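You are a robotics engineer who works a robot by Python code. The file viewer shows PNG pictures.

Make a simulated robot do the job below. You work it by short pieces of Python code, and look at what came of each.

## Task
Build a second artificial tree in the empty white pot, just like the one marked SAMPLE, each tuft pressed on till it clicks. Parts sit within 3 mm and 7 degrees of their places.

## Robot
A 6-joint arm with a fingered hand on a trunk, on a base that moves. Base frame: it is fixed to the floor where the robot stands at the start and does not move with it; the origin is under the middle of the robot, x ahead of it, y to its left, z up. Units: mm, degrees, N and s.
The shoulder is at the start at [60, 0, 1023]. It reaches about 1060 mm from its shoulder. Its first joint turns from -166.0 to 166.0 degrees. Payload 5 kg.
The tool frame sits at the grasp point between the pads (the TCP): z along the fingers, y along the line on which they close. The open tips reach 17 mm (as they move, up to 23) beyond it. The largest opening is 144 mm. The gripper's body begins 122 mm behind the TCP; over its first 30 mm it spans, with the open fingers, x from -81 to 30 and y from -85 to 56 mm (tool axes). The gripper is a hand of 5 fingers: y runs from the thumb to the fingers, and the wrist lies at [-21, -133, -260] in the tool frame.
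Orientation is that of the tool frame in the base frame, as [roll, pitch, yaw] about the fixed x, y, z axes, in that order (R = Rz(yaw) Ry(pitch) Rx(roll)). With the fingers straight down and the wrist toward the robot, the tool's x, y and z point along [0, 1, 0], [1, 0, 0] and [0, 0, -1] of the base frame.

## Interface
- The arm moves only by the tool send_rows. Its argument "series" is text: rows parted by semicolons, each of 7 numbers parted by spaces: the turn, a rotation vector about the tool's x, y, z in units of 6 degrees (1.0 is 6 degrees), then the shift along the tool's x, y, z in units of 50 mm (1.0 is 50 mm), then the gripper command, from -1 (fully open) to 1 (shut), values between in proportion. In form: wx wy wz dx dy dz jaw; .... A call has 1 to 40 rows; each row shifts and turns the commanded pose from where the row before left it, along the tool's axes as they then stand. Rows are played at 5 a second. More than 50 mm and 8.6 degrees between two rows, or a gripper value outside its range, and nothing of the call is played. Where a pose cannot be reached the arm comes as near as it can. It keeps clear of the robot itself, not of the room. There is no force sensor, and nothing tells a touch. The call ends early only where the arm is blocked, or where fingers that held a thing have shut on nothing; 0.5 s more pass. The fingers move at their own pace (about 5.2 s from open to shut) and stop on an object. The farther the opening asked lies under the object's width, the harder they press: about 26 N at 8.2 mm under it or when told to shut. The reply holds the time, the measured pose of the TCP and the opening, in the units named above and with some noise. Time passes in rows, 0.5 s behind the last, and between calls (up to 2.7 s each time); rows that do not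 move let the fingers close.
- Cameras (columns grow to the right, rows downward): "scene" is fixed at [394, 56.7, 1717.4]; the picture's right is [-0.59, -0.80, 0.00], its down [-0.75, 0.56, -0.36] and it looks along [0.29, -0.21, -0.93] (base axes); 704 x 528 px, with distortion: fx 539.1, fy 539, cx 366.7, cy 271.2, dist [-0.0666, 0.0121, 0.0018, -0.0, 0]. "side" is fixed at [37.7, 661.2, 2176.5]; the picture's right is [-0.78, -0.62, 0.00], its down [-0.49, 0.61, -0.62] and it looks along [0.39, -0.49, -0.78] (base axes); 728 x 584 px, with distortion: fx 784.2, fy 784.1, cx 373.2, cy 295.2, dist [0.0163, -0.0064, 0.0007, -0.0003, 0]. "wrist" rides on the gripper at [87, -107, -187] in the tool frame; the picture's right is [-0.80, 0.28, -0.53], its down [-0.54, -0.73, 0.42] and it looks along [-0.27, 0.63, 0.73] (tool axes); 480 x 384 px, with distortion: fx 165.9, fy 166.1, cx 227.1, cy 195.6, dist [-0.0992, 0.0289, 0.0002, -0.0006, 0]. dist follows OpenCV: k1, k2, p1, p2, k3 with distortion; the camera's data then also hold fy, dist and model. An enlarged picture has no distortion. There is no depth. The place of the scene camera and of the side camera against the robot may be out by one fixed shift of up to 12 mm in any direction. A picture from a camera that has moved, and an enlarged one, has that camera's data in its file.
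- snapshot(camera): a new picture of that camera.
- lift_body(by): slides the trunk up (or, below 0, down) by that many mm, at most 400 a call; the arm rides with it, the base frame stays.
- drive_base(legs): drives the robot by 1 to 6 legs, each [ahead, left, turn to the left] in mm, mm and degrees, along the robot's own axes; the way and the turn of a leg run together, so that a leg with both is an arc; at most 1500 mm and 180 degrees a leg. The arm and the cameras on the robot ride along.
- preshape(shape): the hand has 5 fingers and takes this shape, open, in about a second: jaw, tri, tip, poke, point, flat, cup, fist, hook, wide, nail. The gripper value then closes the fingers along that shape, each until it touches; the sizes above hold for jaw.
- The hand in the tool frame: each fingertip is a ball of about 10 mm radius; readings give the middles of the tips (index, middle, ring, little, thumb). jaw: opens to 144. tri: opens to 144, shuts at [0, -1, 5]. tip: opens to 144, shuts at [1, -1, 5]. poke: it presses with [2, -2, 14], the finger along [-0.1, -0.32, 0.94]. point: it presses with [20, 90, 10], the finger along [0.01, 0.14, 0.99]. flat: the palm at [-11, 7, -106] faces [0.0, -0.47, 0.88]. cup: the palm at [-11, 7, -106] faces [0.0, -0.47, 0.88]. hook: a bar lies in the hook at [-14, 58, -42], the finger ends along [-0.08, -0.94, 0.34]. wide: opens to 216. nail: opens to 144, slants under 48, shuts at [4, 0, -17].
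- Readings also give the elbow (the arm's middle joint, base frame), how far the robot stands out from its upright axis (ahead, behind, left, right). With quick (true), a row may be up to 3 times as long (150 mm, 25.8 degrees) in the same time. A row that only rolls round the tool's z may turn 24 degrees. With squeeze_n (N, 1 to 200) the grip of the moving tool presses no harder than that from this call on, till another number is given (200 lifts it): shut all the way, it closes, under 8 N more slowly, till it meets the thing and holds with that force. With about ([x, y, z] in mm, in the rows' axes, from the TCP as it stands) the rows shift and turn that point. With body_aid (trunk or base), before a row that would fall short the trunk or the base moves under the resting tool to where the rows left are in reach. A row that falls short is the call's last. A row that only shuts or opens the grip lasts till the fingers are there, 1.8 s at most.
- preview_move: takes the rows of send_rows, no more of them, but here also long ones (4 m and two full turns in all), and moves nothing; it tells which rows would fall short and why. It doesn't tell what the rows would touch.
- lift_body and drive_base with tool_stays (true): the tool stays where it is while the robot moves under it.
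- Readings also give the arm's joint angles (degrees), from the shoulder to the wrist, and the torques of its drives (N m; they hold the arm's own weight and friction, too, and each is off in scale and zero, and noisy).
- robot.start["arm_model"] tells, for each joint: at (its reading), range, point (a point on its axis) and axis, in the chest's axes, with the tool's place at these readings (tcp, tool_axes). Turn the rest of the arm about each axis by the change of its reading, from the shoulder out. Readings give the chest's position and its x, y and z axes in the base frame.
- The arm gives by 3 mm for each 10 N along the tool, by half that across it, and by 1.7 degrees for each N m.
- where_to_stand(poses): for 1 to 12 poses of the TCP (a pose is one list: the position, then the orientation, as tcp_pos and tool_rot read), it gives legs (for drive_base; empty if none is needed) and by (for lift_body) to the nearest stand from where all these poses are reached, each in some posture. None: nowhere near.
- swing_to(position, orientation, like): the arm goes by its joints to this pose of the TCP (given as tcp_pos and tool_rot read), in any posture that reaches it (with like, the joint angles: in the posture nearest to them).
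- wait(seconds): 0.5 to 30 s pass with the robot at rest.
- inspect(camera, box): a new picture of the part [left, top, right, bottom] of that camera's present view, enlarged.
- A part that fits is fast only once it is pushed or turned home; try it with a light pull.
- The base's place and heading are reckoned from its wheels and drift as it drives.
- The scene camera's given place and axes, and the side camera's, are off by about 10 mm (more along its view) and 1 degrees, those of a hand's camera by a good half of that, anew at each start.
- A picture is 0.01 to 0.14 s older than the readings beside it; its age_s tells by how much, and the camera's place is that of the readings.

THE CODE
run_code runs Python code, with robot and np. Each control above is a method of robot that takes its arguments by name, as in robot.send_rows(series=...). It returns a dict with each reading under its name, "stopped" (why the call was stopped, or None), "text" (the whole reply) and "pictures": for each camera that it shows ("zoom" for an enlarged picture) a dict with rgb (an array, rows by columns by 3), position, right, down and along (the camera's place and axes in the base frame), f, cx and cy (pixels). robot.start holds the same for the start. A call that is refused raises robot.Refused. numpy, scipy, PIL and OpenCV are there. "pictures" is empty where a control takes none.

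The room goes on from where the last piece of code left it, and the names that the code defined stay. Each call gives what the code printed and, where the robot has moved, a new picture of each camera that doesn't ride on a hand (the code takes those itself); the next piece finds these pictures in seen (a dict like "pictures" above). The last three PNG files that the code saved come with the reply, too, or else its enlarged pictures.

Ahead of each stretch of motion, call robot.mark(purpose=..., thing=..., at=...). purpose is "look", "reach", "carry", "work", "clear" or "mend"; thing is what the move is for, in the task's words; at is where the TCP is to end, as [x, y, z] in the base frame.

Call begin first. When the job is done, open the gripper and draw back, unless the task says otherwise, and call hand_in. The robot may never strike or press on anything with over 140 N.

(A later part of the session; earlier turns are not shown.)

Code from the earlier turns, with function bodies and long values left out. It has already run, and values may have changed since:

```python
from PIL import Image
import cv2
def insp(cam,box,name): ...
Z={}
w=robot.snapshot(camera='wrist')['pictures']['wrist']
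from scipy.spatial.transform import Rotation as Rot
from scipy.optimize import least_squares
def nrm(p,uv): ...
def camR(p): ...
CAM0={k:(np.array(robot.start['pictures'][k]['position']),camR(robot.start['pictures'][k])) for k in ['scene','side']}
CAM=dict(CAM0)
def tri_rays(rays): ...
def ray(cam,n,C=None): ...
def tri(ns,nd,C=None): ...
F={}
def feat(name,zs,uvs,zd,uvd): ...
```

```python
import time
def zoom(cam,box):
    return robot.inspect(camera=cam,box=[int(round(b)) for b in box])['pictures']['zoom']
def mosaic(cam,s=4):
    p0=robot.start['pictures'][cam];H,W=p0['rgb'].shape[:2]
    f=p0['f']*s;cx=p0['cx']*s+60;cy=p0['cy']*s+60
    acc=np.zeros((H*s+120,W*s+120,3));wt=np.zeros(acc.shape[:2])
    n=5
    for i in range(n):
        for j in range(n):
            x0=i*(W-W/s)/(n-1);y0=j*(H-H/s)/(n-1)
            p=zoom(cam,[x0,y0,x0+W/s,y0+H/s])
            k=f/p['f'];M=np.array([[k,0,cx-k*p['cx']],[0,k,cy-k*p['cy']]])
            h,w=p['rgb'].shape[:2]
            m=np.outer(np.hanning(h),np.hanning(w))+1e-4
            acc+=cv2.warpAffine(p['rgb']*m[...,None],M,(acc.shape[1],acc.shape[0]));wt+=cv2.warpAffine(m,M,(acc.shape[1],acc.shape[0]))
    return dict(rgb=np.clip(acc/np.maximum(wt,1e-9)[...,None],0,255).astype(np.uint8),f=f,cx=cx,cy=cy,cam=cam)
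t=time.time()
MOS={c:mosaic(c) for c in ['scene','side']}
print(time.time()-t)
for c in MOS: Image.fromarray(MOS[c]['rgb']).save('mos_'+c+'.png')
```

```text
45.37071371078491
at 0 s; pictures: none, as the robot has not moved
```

View /workdir/runs/start0/mos_scene.png

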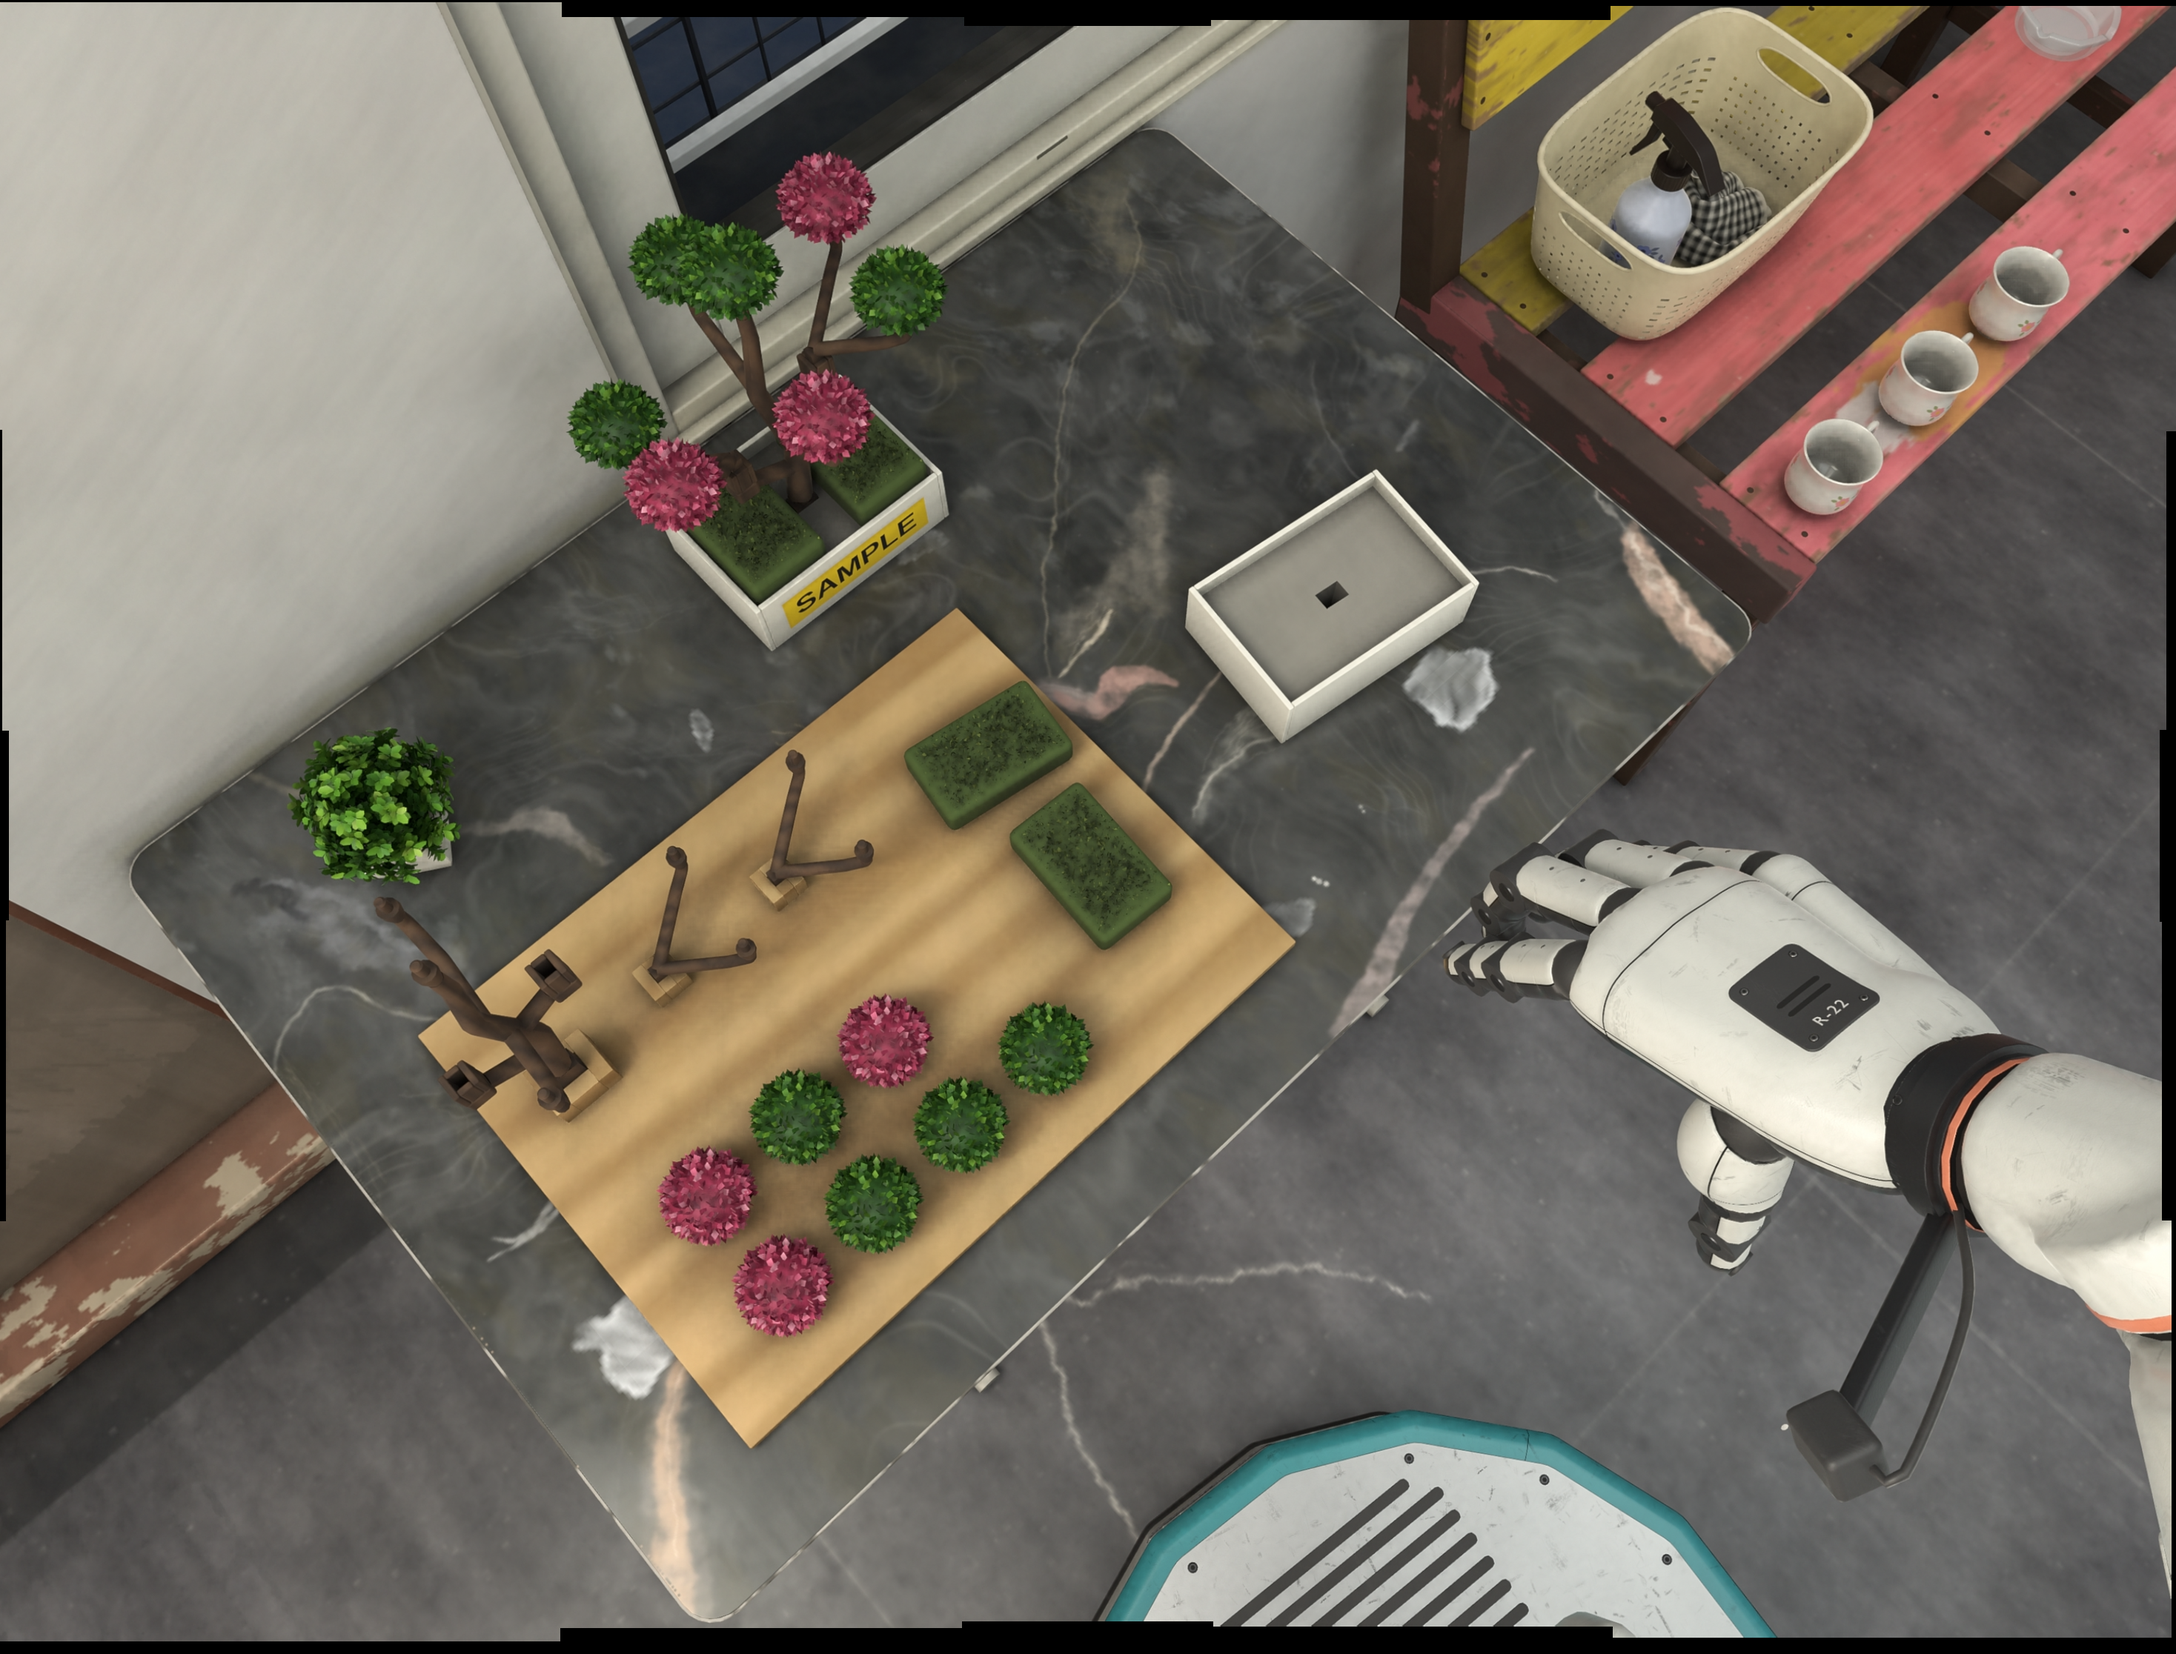

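View /workdir/runs/start0/mos_side.png

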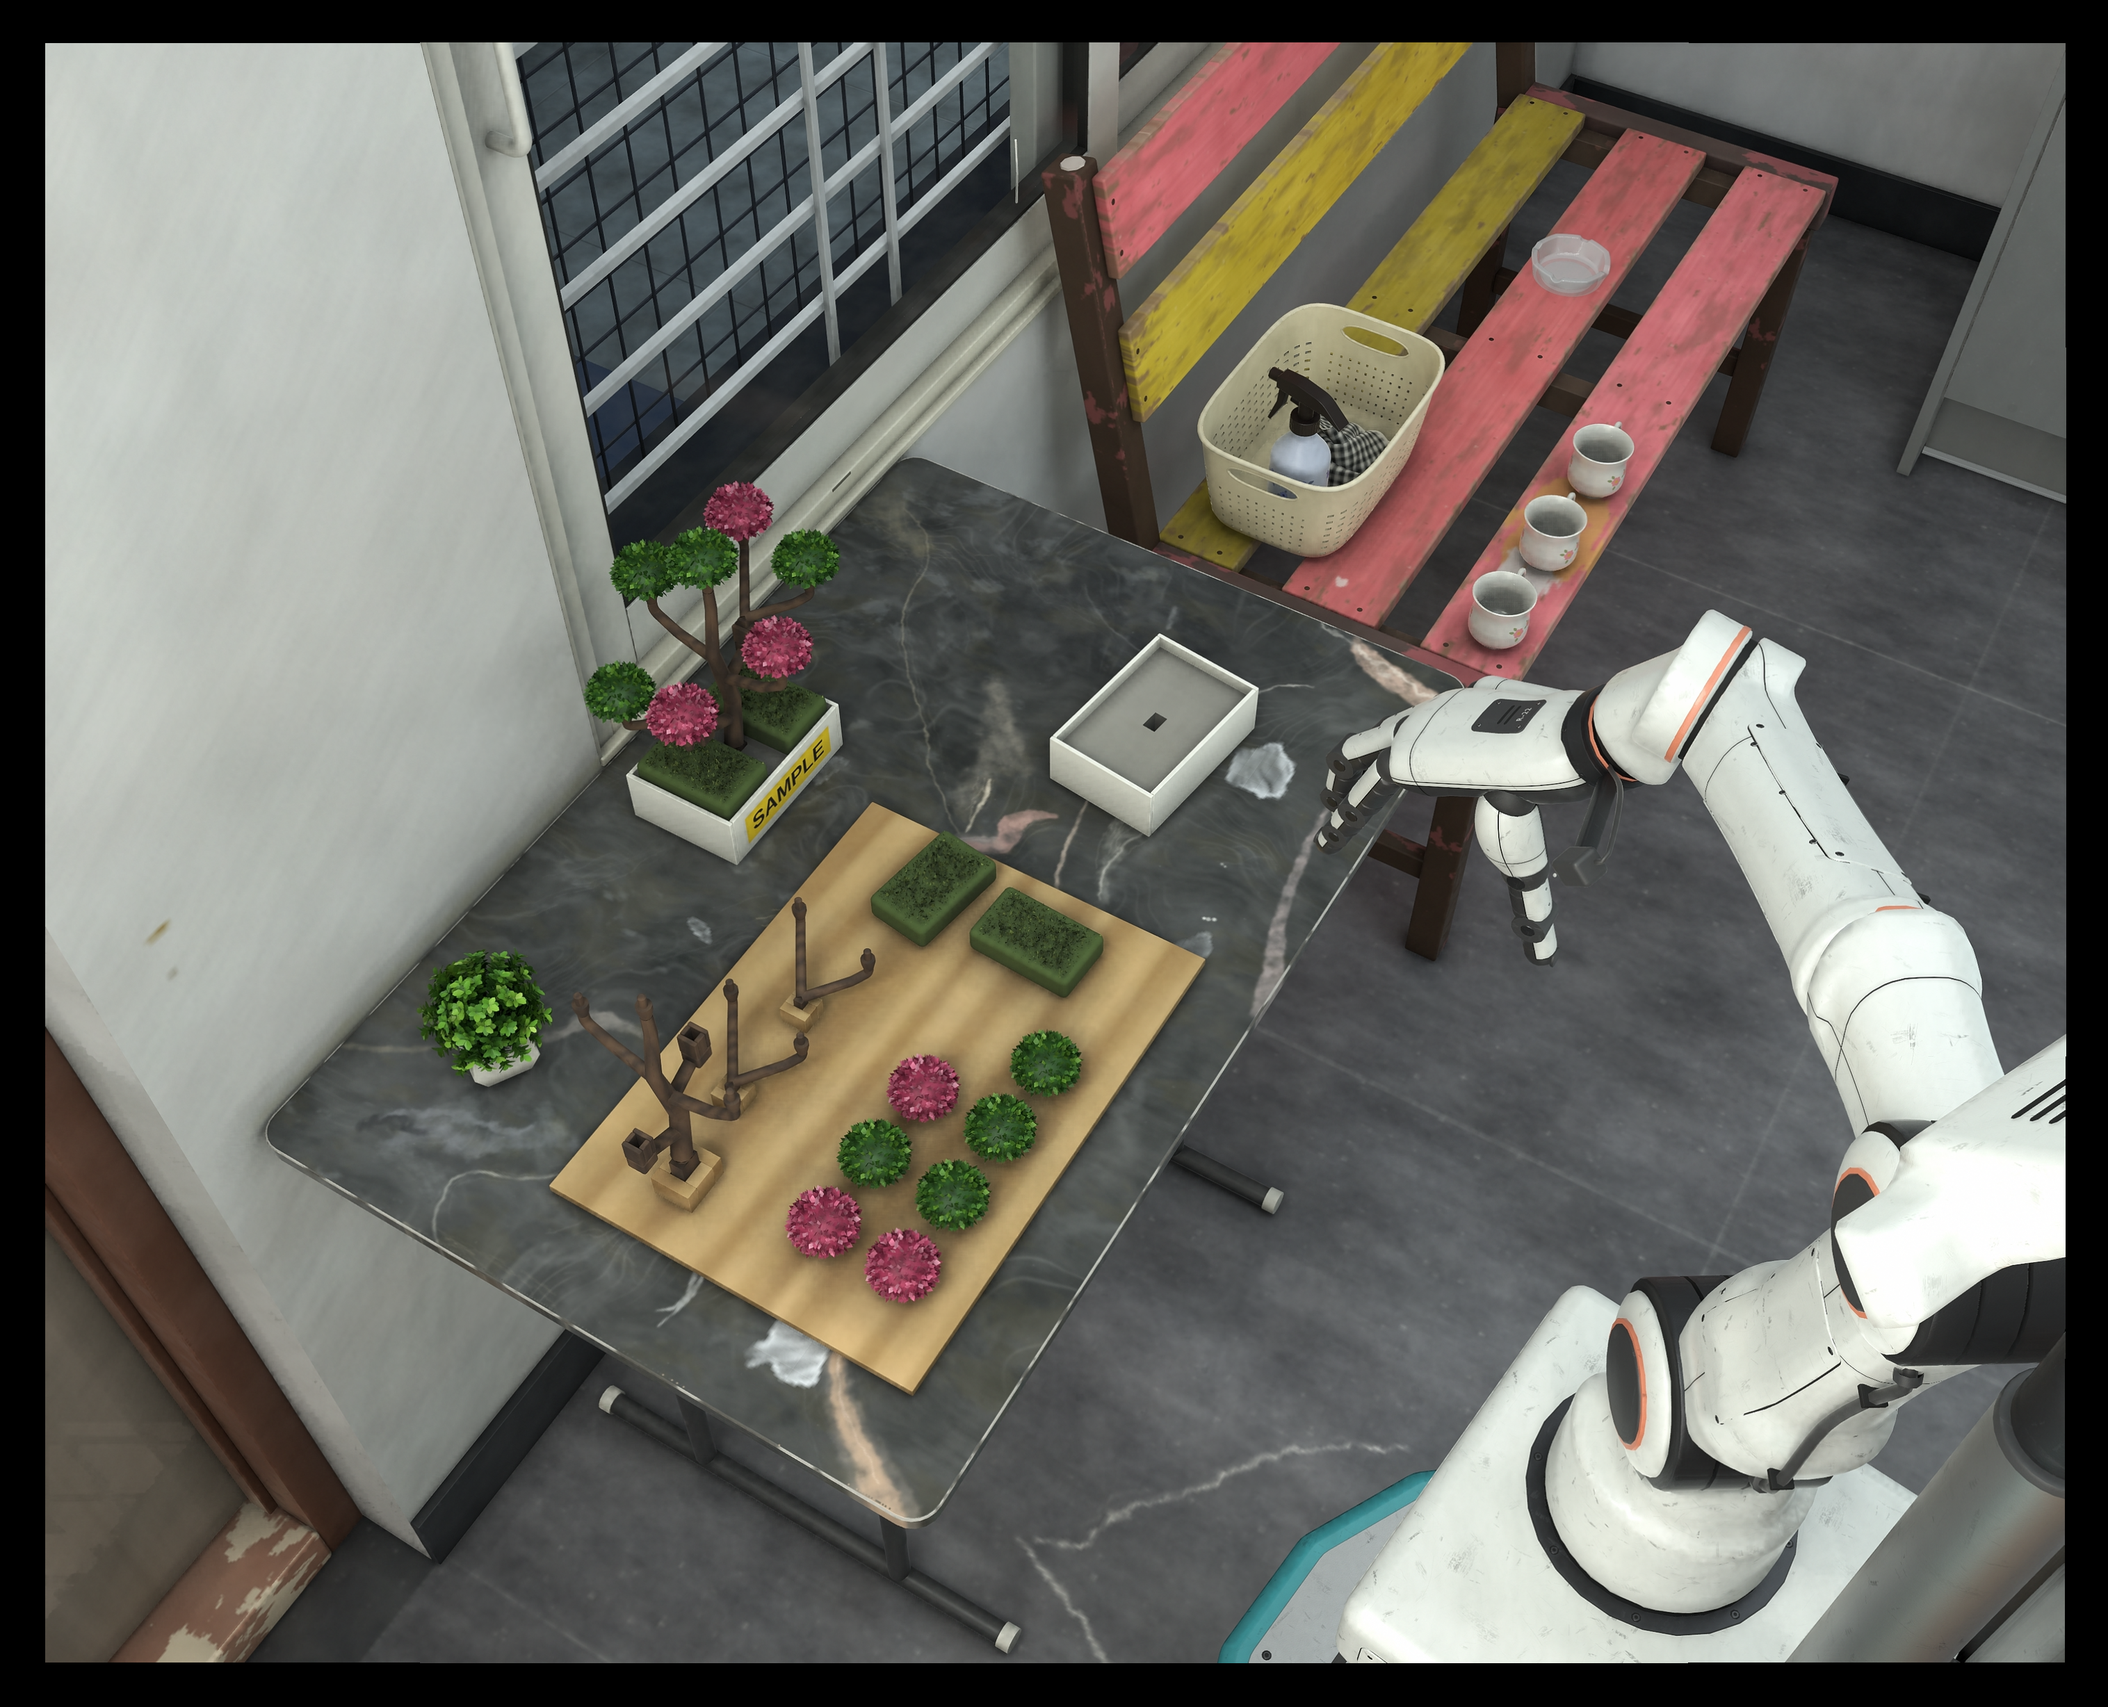

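```python
ks,kd=2936/2210,3032/2143
def mf(name,a,b): F[name]=(nrm(MOS['scene'],(np.array(a)+.5)*ks-.5),nrm(MOS['side'],(np.array(b)+.5)*kd-.5))
mf('board_FR',(971,618),(887,816));mf('board_NR',(1316,957),(1225,975));mf('board_NL',(763,1471),(928,1415))
for i,(a,b) in enumerate(zip([(1635,382),(1690,426),(1777,497),(1832,542),(1965,97),(2018,134),(2105,196),(2159,234)],[(1341,602),(1382,620),(1470,656),(1524,678),(1516,345),(1565,362),(1647,392),(1696,409)])):
    if i>0: mf('bench%d'%i,a,b)
mf('floor0',(1450,1318),(1432,1472));mf('basescrew',(1211,1591),(1287,1683));mf('camdot',(1812,1449),(1581,890))
def mkcam(x):
    return {c:(CAM0[c][0]+x[6*i:6*i+3],Rot.from_rotvec(np.radians(x[6*i+3:6*i+6])).as_matrix()@CAM0[c][1]) for i,c in enumerate(['scene','side'])}
def triv(A,B,C):
    o1,R1=C['scene'];o2,R2=C['side']
    d1=np.c_[A,np.ones(len(A))]@R1.T;d2=np.c_[B,np.ones(len(B))]@R2.T
    d1/=np.linalg.norm(d1,axis=1)[:,None];d2/=np.linalg.norm(d2,axis=1)[:,None]
    n=np.cross(d1,d2);nn=(n*n).sum(1);w=o2-o1
    t1=(np.cross(w,d2)*n).sum(1)/nn;t2=(np.cross(w,d1)*n).sum(1)/nn
    return (o1+d1*t1[:,None]+o2+d2*t2[:,None])/2,(n@w)/np.sqrt(nn)
names=list(F);A=np.array([F[k][0] for k in names]);B=np.array([F[k][1] for k in names])
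def grp(pre): return [i for i,k in enumerate(names) if k.startswith(pre)]
def res(x):
    X,e=triv(A,B,mkcam(x));r=[e/0.6,x[[0,1,2,6,7,8]]/9,x[[3,4,5,9,10,11]]/0.7]
    for g in ['board','pot_','h_']:
        z=X[grp(g),2];r.append((z-z.mean())/1.5)
    r.append(X[grp('floor'),2]/15)
    return np.concatenate(r)
s=least_squares(res,np.zeros(12),loss='soft_l1');xc=s.x;print(xc);CAM=mkcam(xc)
X,e=triv(A,B,CAM)
for k,a,b in zip(names,X,e):print(k,a,round(b,2))
def proj(cam,X,C=None):
    o,R=(C or CAM)[cam];v=(np.asarray(X,float)-o)@R;return v[...,:2]/v[...,2:3]
def topx(p,n): return n*p['f']+[p['cx'],p['cy']]
def ortho(p,cam,z,xr,yr,res):
    xs=np.arange(xr[1],xr[0],-res);ys=np.arange(yr[1],yr[0],-res)
    G=np.stack(list(np.meshgrid(xs,ys,indexing='ij'))+[np.full((len(xs),len(ys)),z)],-1)
    uv=topx(p,proj(cam,G)).astype(np.float32)
    return cv2.remap(p['rgb'],uv[...,0],uv[...,1],cv2.INTER_CUBIC),G
zt=X[grp('potb'),2].mean();print(zt)
o1,G=ortho(MOS['scene'],'scene',zt,(400,1150),(-700,450),1);o2,_=ortho(MOS['side'],'side',zt,(400,1150),(-700,450),1)
Image.fromarray(np.vstack([o1,o2])).save('o.png')
```

```text
[ 2.59 -0.61 -5.49 -0.39  0.83  0.53 -2.59  0.61  2.43 -0.13  0.47 -0.93]
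pot_FL [ 782.95 -285.37  813.66] 0.05
pot_FR [ 783.69 -440.12  812.36] 0.47
pot_NR [ 679.75 -441.41  810.84] 0.1
pot_NL [ 677.87 -285.38  814.34] -0.1
potb_NL [ 677.91 -285.94  762.53] 0.08
potb_FL [ 782.86 -285.28  763.03] -0.29
h_FL [ 736.74 -353.64  802.1 ] -0.18
h_FR [ 737.22 -372.27  800.91] -0.12
h_NR [ 725.03 -372.26  801.09] 0.29
h_NL [ 725.16 -354.24  800.3 ] -0.13
t_far [807.2  198.9  967.23] 0.01
t_top [ 745.7   190.84 1010.94] 0.52
t_near [684.83 183.11 946.76] 0.0
t_sockR [751.25 154.95 921.48] 0.88
t_sockL [741.59 225.8  882.85] 0.51
board_FL [825.45 256.03 770.67] 0.01
b1_hi [817.85 -16.36 841.08] -0.66
b1_lo [752.45 -20.53 824.31] -0.96
b2_hi [807.37  72.04 839.91] -0.63
b2_lo [740.6   68.21 825.33] -1.69
board_FR [ 879.45 -166.67  770.76] 0.37
board_NR [ 564.99 -207.29  770.5 ] -0.47
board_NL [510.72 215.36 769.65] 0.26
bench1 [ 817.26 -878.45  473.56] -1.27
bench2 [ 717.09 -896.29  467.19] 0.36
bench3 [ 653.93 -901.7   469.86] 0.21
bench4 [  948.6  -1377.42   467.23] 0.03
bench5 [  880.38 -1374.23   477.32] -0.04
bench6 [  780.98 -1400.42   465.48] -0.08
bench7 [  715.49 -1394.93   477.01] -0.01
floor0 [ 318.13 -296.01    7.21] 2.29
basescrew [279.81  53.88 265.01] -0.63
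camdot [ 280.48 -113.28 1199.16] 0.16
762.7829582654326
at 0 s; pictures: o.png
```

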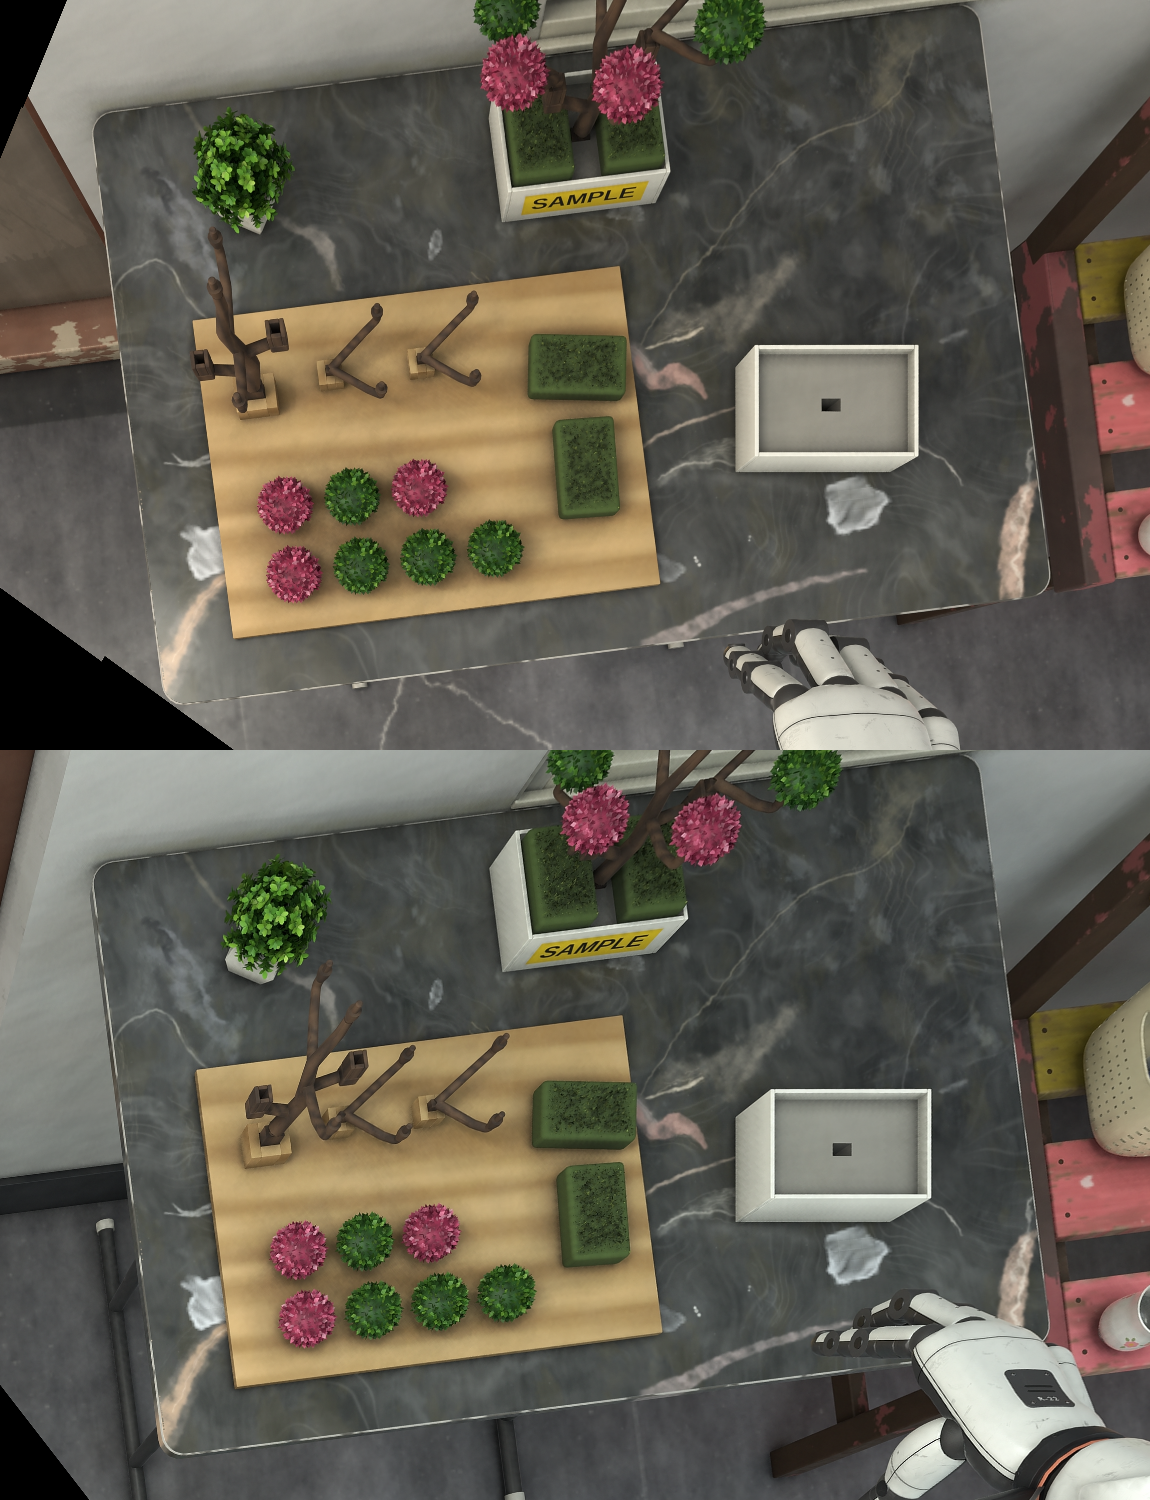

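```python
def hp(im,s=6):
    g=cv2.cvtColor(im,cv2.COLOR_RGB2GRAY).astype(np.float32);g=np.log(g+10)
    return cv2.GaussianBlur(g,(0,0),1.0)-cv2.GaussianBlur(g,(0,0),s)
def subpk(r):
    _,m,_,(x,y)=cv2.minMaxLoc(r)
    if x in(0,r.shape[1]-1) or y in(0,r.shape[0]-1): return None
    p=r[y-1:y+2,x-1:x+2].astype(float)
    g=np.array([(p[1,2]-p[1,0])/2,(p[2,1]-p[0,1])/2]);xy=(p[2,2]+p[0,0]-p[0,2]-p[2,0])/4
    H=np.array([[p[1,2]+p[1,0]-2*p[1,1],xy],[xy,p[2,1]+p[0,1]-2*p[1,1]]])
    ev=np.linalg.eigvalsh(-H)
    if ev[0]<=1e-6: return None
    d=-np.linalg.solve(H,g)
    return x+d[0],y+d[1],m,ev[0]
def dense(z,xr,yr,res,h=22,sr=5,th=0.85):
    o1,G=ortho(MOS['scene'],'scene',z,xr,yr,res);o2,_=ortho(MOS['side'],'side',z,xr,yr,res)
    a,b=hp(o1),hp(o2);out=[]
    sat=np.maximum(cv2.cvtColor(o1,cv2.COLOR_RGB2HSV)[...,1],cv2.cvtColor(o2,cv2.COLOR_RGB2HSV)[...,1])
    for i in range(h+sr,a.shape[0]-h-sr-1,h):
        for j in range(h+sr,a.shape[1]-h-sr-1,h):
            if (sat[i-h-sr:i+h+sr,j-h-sr:j+h+sr]>95).mean()>0.002: continue
            r=cv2.matchTemplate(b[i-h-sr:i+h+sr+1,j-h-sr:j+h+sr+1],a[i-h:i+h+1,j-h:j+h+1],cv2.TM_CCOEFF_NORMED)
            k=subpk(r)
            if k is None or k[2]<th or k[3]<0.04: continue
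            P=G[i,j];Q=P-res*np.array([k[1]-sr,k[0]-sr,0])
            out.append(np.r_[proj('scene',P),proj('side',Q)])
    return np.array(out)
for it in range(2):
    DT=dense(zt,(440,1140),(-600,350),0.6);DF=dense(0 if it==0 else zf,(50,800),(-1500,700),1.2,h=28,sr=10,th=0.7)
    print(len(DT),len(DF))
    def res(x):
        C=mkcam(x);X,e=triv(A,B,C);r=[e/0.6,x[[0,1,2,6,7,8]]/9,x[[3,4,5,9,10,11]]/0.7]
        X,e=triv(DT[:,:2],DT[:,2:],C);r+=[e/0.15,(X[:,2]-x[12])/0.5]
        X,e=triv(DF[:,:2],DF[:,2:],C);r+=[e/0.4,(X[:,2]-x[13])/2,[x[13]/8]]
        return np.concatenate(r)
    s=least_squares(res,np.r_[xc[:12],zt,0],loss='soft_l1');xc=s.x;print(xc);CAM=mkcam(xc);zt,zf=xc[12:]
    for D in(DT,DF):
        X,e=triv(D[:,:2],D[:,2:],CAM);print(np.median(abs(e)),np.median(abs(X[:,2]-np.median(X[:,2]))))
X,e=triv(A,B,CAM)
for k,a,b in zip(names,X,e):print(k,a,round(b,2))
def rawpx(cam,X):
    p=robot.start['pictures'][cam];n=proj(cam,X)
    K=np.array([[p['f'],0,p['cx']],[0,p['fy'],p['cy']],[0,0,1]])
    return cv2.projectPoints(np.r_[n,1].reshape(1,3),np.zeros(3),np.zeros(3),K,np.array(p['dist']))[0].ravel()
def zat(cam,X,k=6):
    p=robot.start['pictures'][cam];H,W=p['rgb'].shape[:2];u=rawpx(cam,X)
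    w,h=W/k,H/k;x0=np.clip(u[0]-w/2,0,W-w);y0=np.clip(u[1]-h/2,0,H-h)
    q=zoom(cam,[x0,y0,x0+w,y0+h]);q['cam']=cam;return q
def save(name,*ims):
    ims=[i['rgb'] if isinstance(i,dict) else i for i in ims];h=max(i.shape[0] for i in ims)
    Image.fromarray(np.hstack([np.pad(i,((0,h-i.shape[0]),(0,0),(0,0))) for i in ims])).save(name+'.png')
Z['s_hand0']=insp('scene',[535,275,652,363],'a');Z['d_hand0']=insp('side',[470,200,591,297],'b')
```

```text
352 101
[  1.39   0.2   -8.82  -0.45   0.9    0.59  -1.39  -0.2   -1.39  -0.19   0.6   -0.88 762.23   9.28]
0.03504655955847755 0.1317341257300768
0.08710856637353431 0.34351368178681696
362 105
[  1.31   0.39  -8.87  -0.45   0.89   0.58  -1.32  -0.39  -1.68  -0.19   0.59  -0.88 762.76  10.21]
0.03211969330839351 0.12524056799514938
0.0875916127771188 0.32084639424078887
pot_FL [ 779.54 -283.73  813.76] 0.05
pot_FR [ 780.36 -437.8   812.77] 0.49
pot_NR [ 676.74 -439.07  811.61] 0.15
pot_NL [ 674.79 -283.75  814.78] -0.09
potb_NL [ 674.8  -284.43  763.05] 0.15
potb_FL [ 779.41 -283.74  763.23] -0.24
h_FL [ 733.49 -351.72  802.51] -0.16
h_FR [ 733.98 -370.28  801.36] -0.09
h_NR [ 721.83 -370.26  801.59] 0.32
h_NL [ 721.96 -352.33  800.75] -0.1
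t_far [803.62 198.92 965.98] -0.2
t_top [ 742.38  190.88 1009.69] 0.24
t_near [681.63 183.04 945.86] -0.21
t_sockR [747.81 155.02 920.56] 0.7
t_sockL [738.08 225.56 881.95] 0.37
board_FL [821.5  255.64 769.89] -0.0
b1_hi [814.21 -15.71 840.52] -0.72
b1_lo [749.   -19.93 823.98] -1.0
b2_hi [803.7   72.37 839.25] -0.69
b2_lo [737.13  68.46 824.86] -1.75
board_FR [ 875.64 -165.52  770.48] 0.41
board_NR [ 562.23 -206.17  771.11] -0.38
board_NL [507.87 214.78 769.49] 0.25
bench1 [ 814.49 -876.51  473.6 ] -0.95
bench2 [ 714.49 -894.23  467.65] 0.69
bench3 [ 651.47 -899.58  470.54] 0.56
bench4 [  947.89 -1378.78   463.71] 0.07
bench5 [  879.14 -1374.27   475.07] 0.02
bench6 [  779.44 -1399.44   464.36] 0.02
bench7 [  713.87 -1393.4    476.49] 0.14
floor0 [ 315.26 -296.37    8.83] 3.07
basescrew [277.12  52.95 266.2 ] -0.07
camdot [ 279.47 -112.03 1199.1 ] 0.25
a (525, 704, 3) {'position': array([ 394. ,   56.7, 1717.4]), 'right': array([-0.59, -0.8 ,  0.  ]), 'down': array([-0.75,  0.56, -0.36]), 'along': array([ 0.29, -0.21, -0.93]), 'f': 3120.5, 'cx': -980.5, 'cy': -18.2, 'age_s': 0.044}
b (581, 728, 3) {'position': array([  37.7,  661.2, 2176.5]), 'right': array([-0.78, -0.62,  0.  ]), 'down': array([-0.49,  0.61, -0.62]), 'along': array([ 0.39, -0.49, -0.78]), 'f': 4699.9, 'cx': -578.2, 'cy': 570.2, 'age_s': 0.067}
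at 0 s; pictures: a.png, b.png
```

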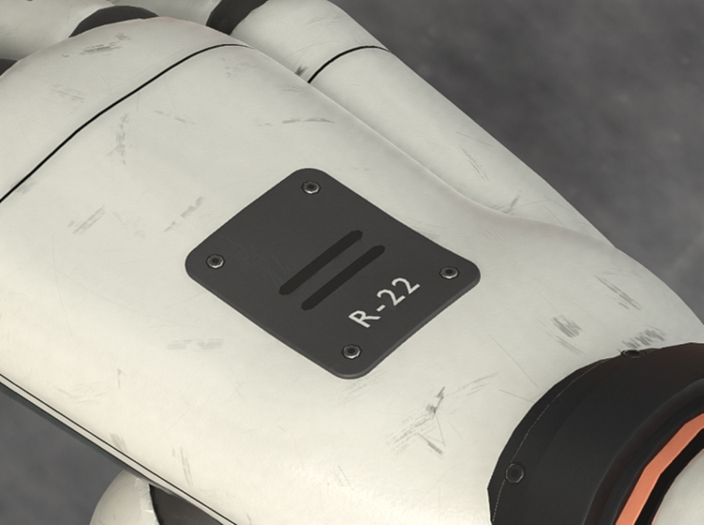

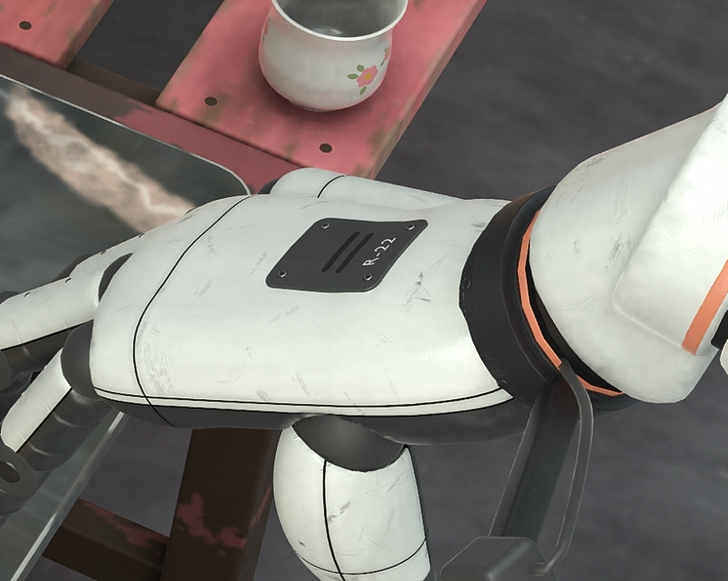

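```python
def crop(q,X,half,size=700):
    # window of +-half mm about the point X, resampled
    o,R=CAM[q['cam']];d=((np.array(X)-o)@R)[2];n=proj(q['cam'],X)
    f=size/2/half*d;cx=size/2-n[0]*f;cy=size/2-n[1]*f;k=f/q['f']
    M=np.array([[k,0,cx-k*q['cx']],[0,k,cy-k*q['cy']]])
    return dict(rgb=cv2.warpAffine(q['rgb'],M,(size,size),flags=cv2.INTER_CUBIC),f=f,cx=cx,cy=cy,cam=q['cam'])
def pair(X,half,size=700):
    out=[]
    for c in['scene','side']:
        p=robot.start['pictures'][c];o,R=CAM[c];d=((np.array(X)-o)@R)[2]
        k=min(6,p['rgb'].shape[0]/(2.1*half/d*p['f']))
        out.append(crop(zat(c,X,max(k,1.01)),X,half,size))
    return out
def gam(im,g=0.6): return (255*(im/255.)**g).astype(np.uint8)
def ticks(im,step=50):
    im=im.copy()
    for x in range(0,im.shape[1],step):
        for y in range(0,im.shape[0],step): cv2.circle(im,(x,y),1,(0,255,255),-1)
    for x in range(0,im.shape[1],step*2):
        cv2.putText(im,str(x),(x+2,12),0,0.4,(0,255,255),1);cv2.putText(im,str(x),(2,x+12),0,0.4,(0,255,255),1)
    return im
def show(name,P,g=0.6,tk=True): save(name,*[(ticks if tk else (lambda a:a))(gam(p['rgb'],g)) for p in P])
PB1=pair([780,0,812],55);PB2=pair([769,88,812],55);PT=pair([742,191,830],70)
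show('a',PB1);show('b',PB2);show('c',PT)
```

```text
at 0 s; pictures: a.png, b.png, c.png
```

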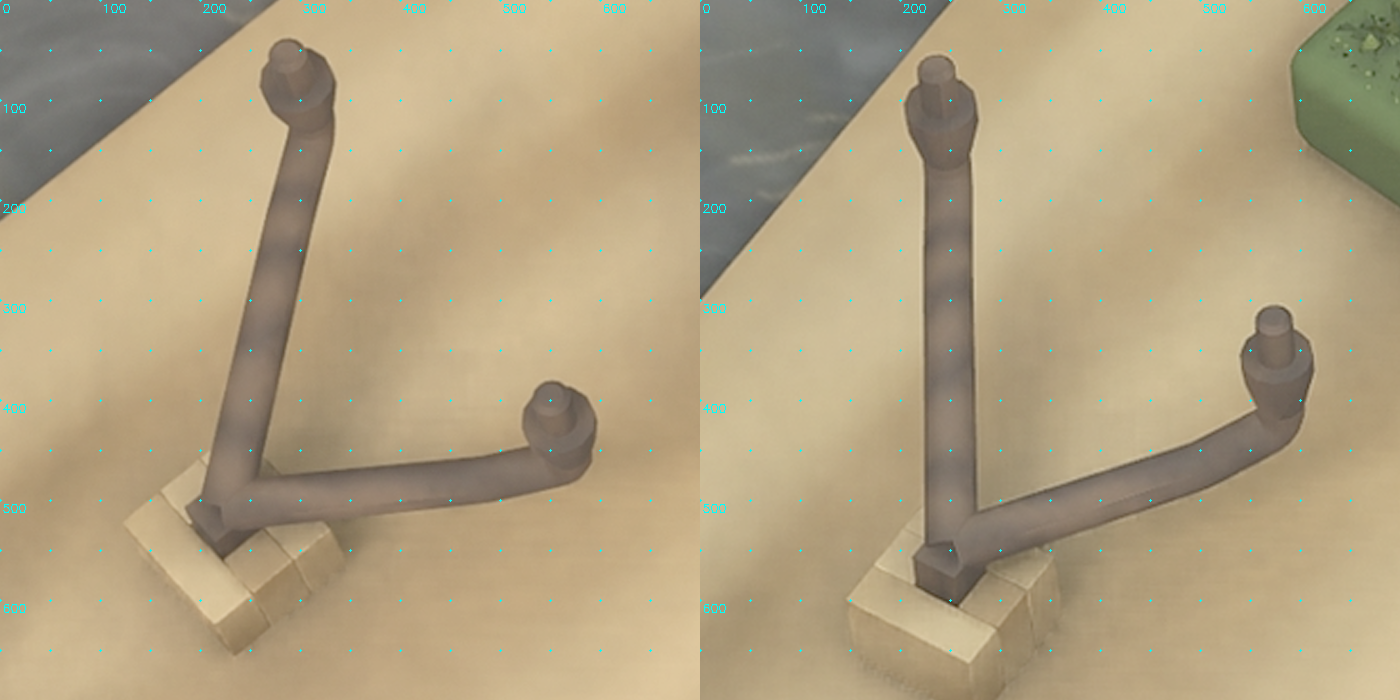

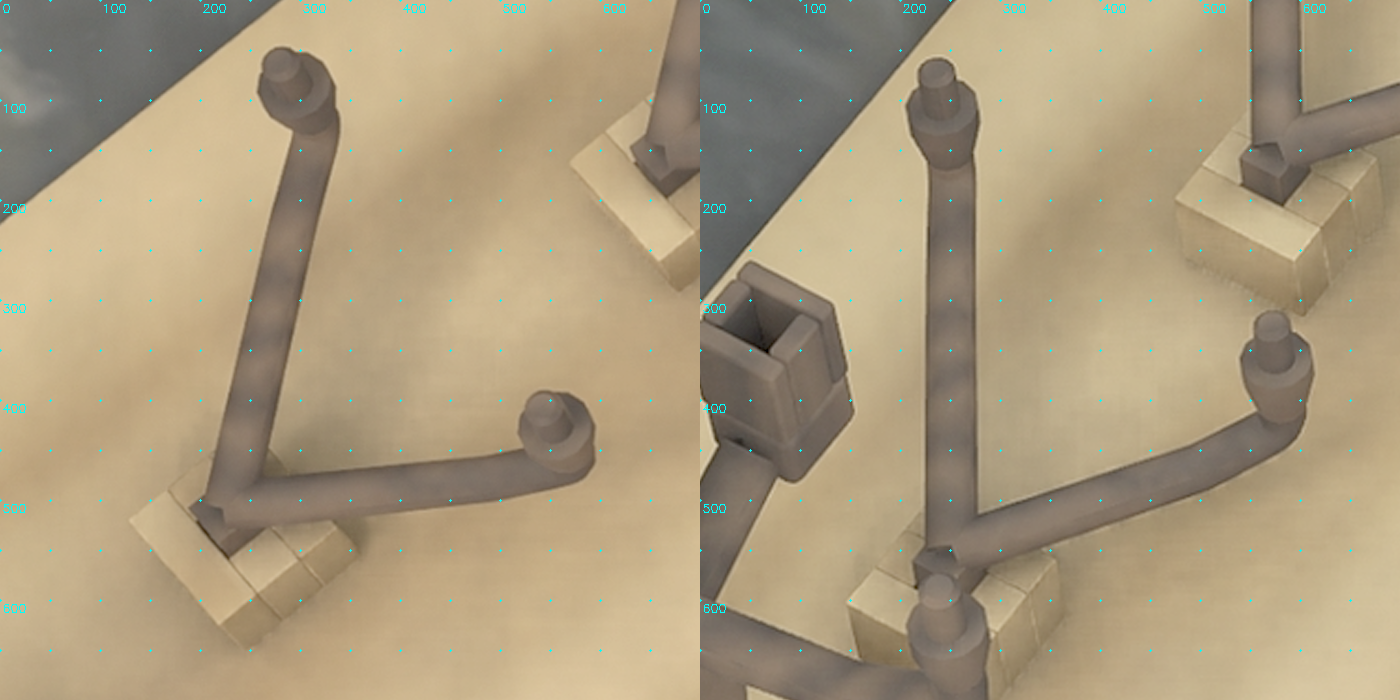

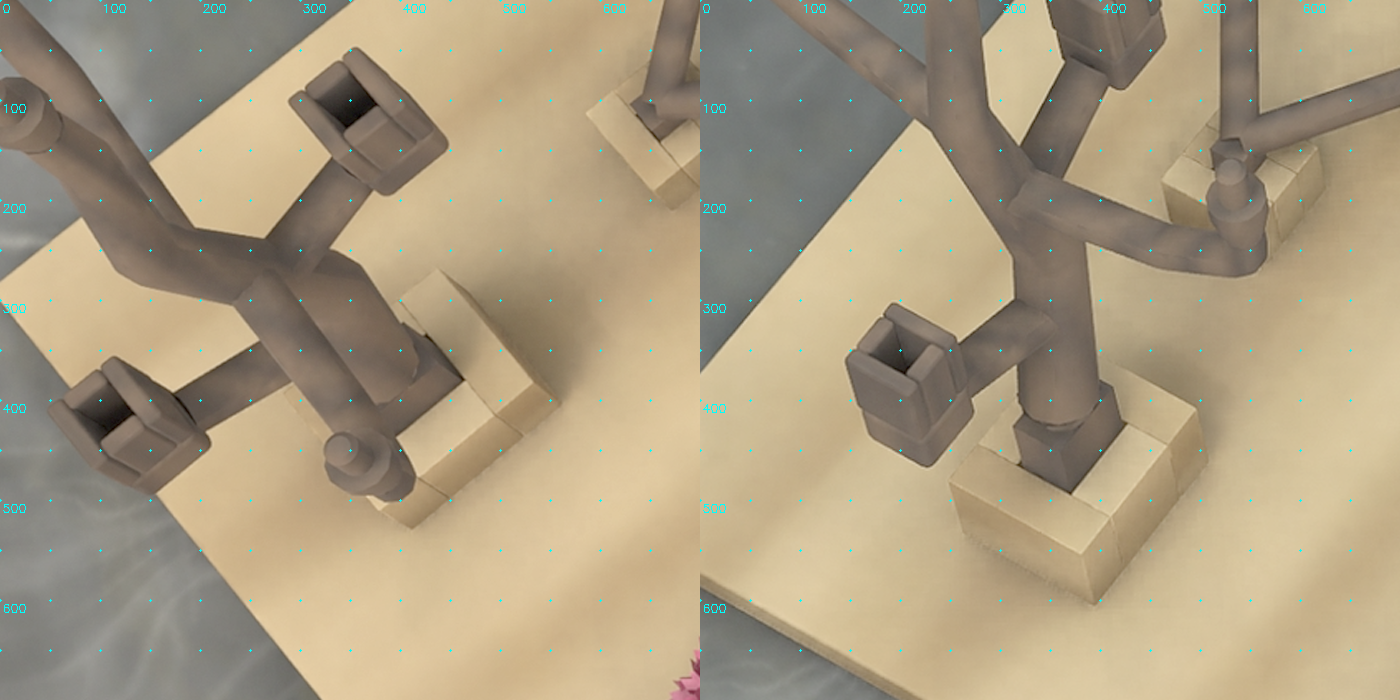

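```python
def T(P,a,b,name=None,off=None):
    off=P[0]['rgb'].shape[1] if off is None else off
    X,e=triv(nrm(P[0],a)[None],nrm(P[1],(b[0]-off,b[1]))[None],CAM)
    if name: print(name,X[0],round(e[0],2))
    return X[0]
def onz(p,uv,z):
    o,d=ray(p['cam'],nrm(p,uv));return o+d*(z-o[2])/d[2]
M={}
for n,P,a,b in [('b1hi',PB1,(287,56),(936,70)),('b1lo',PB1,(550,398),(1274,320)),('b1hi_sh',PB1,(297,81),(941,108)),('b1lo_sh',PB1,(560,421),(1277,358)),
 ('b1hi_k',PB1,(311,122),(948,165)),('b1lo_k',PB1,(570,461),(1282,420)),('b1root',PB1,(229,503),(950,547)),
 ('h1FL',PB1,(122,523),(846,599)),('h1NL',PB1,(215,628),(969,664)),('h1NR',PB1,(332,527),(1056,563)),('h1NLb',PB1,(235,657),(976,722)),
 ('b1tFL',PB1,(185,510),(914,557)),('b1tNL',PB1,(214,543),(953,577)),('b1hNL',PB1,(222,559),(956,607)),
 ('b2hi',PB2,(279,64),(936,73)),('b2lo',PB2,(543,408),(1272,325)),('h2FL',PB2,(128,521),(845,600)),('h2NR',PB2,(337,523),(1056,560)),('b2tFL',PB2,(190,508),(913,559)),
 ('thNR',PT,(531,375),(1196,408)),('thNRb',PT,(561,403),(1208,459)),('thNLb',PT,(412,529),(1093,605)),('thiNR',PT,(464,382),(1127,424)),('thiNL',PT,(395,437),(1071,494)),
 ('near',PT,(341,447),(1230,170)),('near_sh',PT,(359,464),(1236,201)),('near_k',PT,(388,478),(1240,255)),('near_root',PT,(262,290),(1032,195)),
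 ('sLiNL',PT,(101,436),(913,378)),('sLiNR',PT,(135,412),(931,344)),('sLiFL',PT,(71,395),(871,353)),('sLiFR',PT,(103,373),(895,328)),
 ]:
    M[n]=T(P,a,b,n)
PU=pair([760,185,945],75);PSR=pair([748,155,912],22,500);PSL=pair([738,225,873],22,500)
show('a',PU);show('b',PSR);show('c',PSL)
```

```text
b1hi [815.62 -16.25 839.01] 0.13
b1lo [750.12 -20.16 823.72] 0.27
b1hi_sh [815.71 -16.11 829.22] 0.28
b1lo_sh [750.34 -20.25 813.15] 0.0
b1hi_k [815.06 -15.3  815.47] 0.09
b1lo_k [749.68 -19.18 798.09] -0.01
b1root [777.92  28.16 791.46] -0.28
h1FL [786.59  43.61 787.09] 0.02
h1NL [762.96  40.86 787.15] -0.23
h1NR [767.58  16.53 783.48] 0.85
h1NLb [763.88  40.51 769.59] -0.24
b1tFL [779.52  34.5  794.61] -0.04
b1tNL [772.    33.69 794.9 ] -0.05
b1hNL [772.32  33.83 786.52] 0.09
b2hi [804.11  72.3  839.31] 0.25
b2lo [738.6   68.22 823.85] 0.02
h2FL [775.05 132.1  787.74] -0.31
h2NR [755.9  105.29 785.19] 0.64
b2tFL [768.48 122.54 794.27] -0.23
thNR [730.22 168.87 790.68] 1.32
thNRb [728.9  169.24 771.38] 0.11
thNLb [724.17 208.14 770.27] -0.22
thiNR [737.05 180.84 792.52] -0.04
thiNL [736.37 198.55 789.19] 0.06
near [682.23 182.86 945.51] 0.07
near_sh [681.53 183.4  935.92] -0.23
near_k [683.7  183.74 915.26] 0.22
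near_root [737.34 189.41 890.95] 0.48
sLiNL [734.06 228.82 878.8 ] 2.4
sLiNR [735.   221.6  879.95] 0.45
sLiFL [744.39 229.77 878.68] 2.33
sLiFR [744.67 222.95 878.71] 2.28
at 0 s; pictures: a.png, b.png, c.png
```

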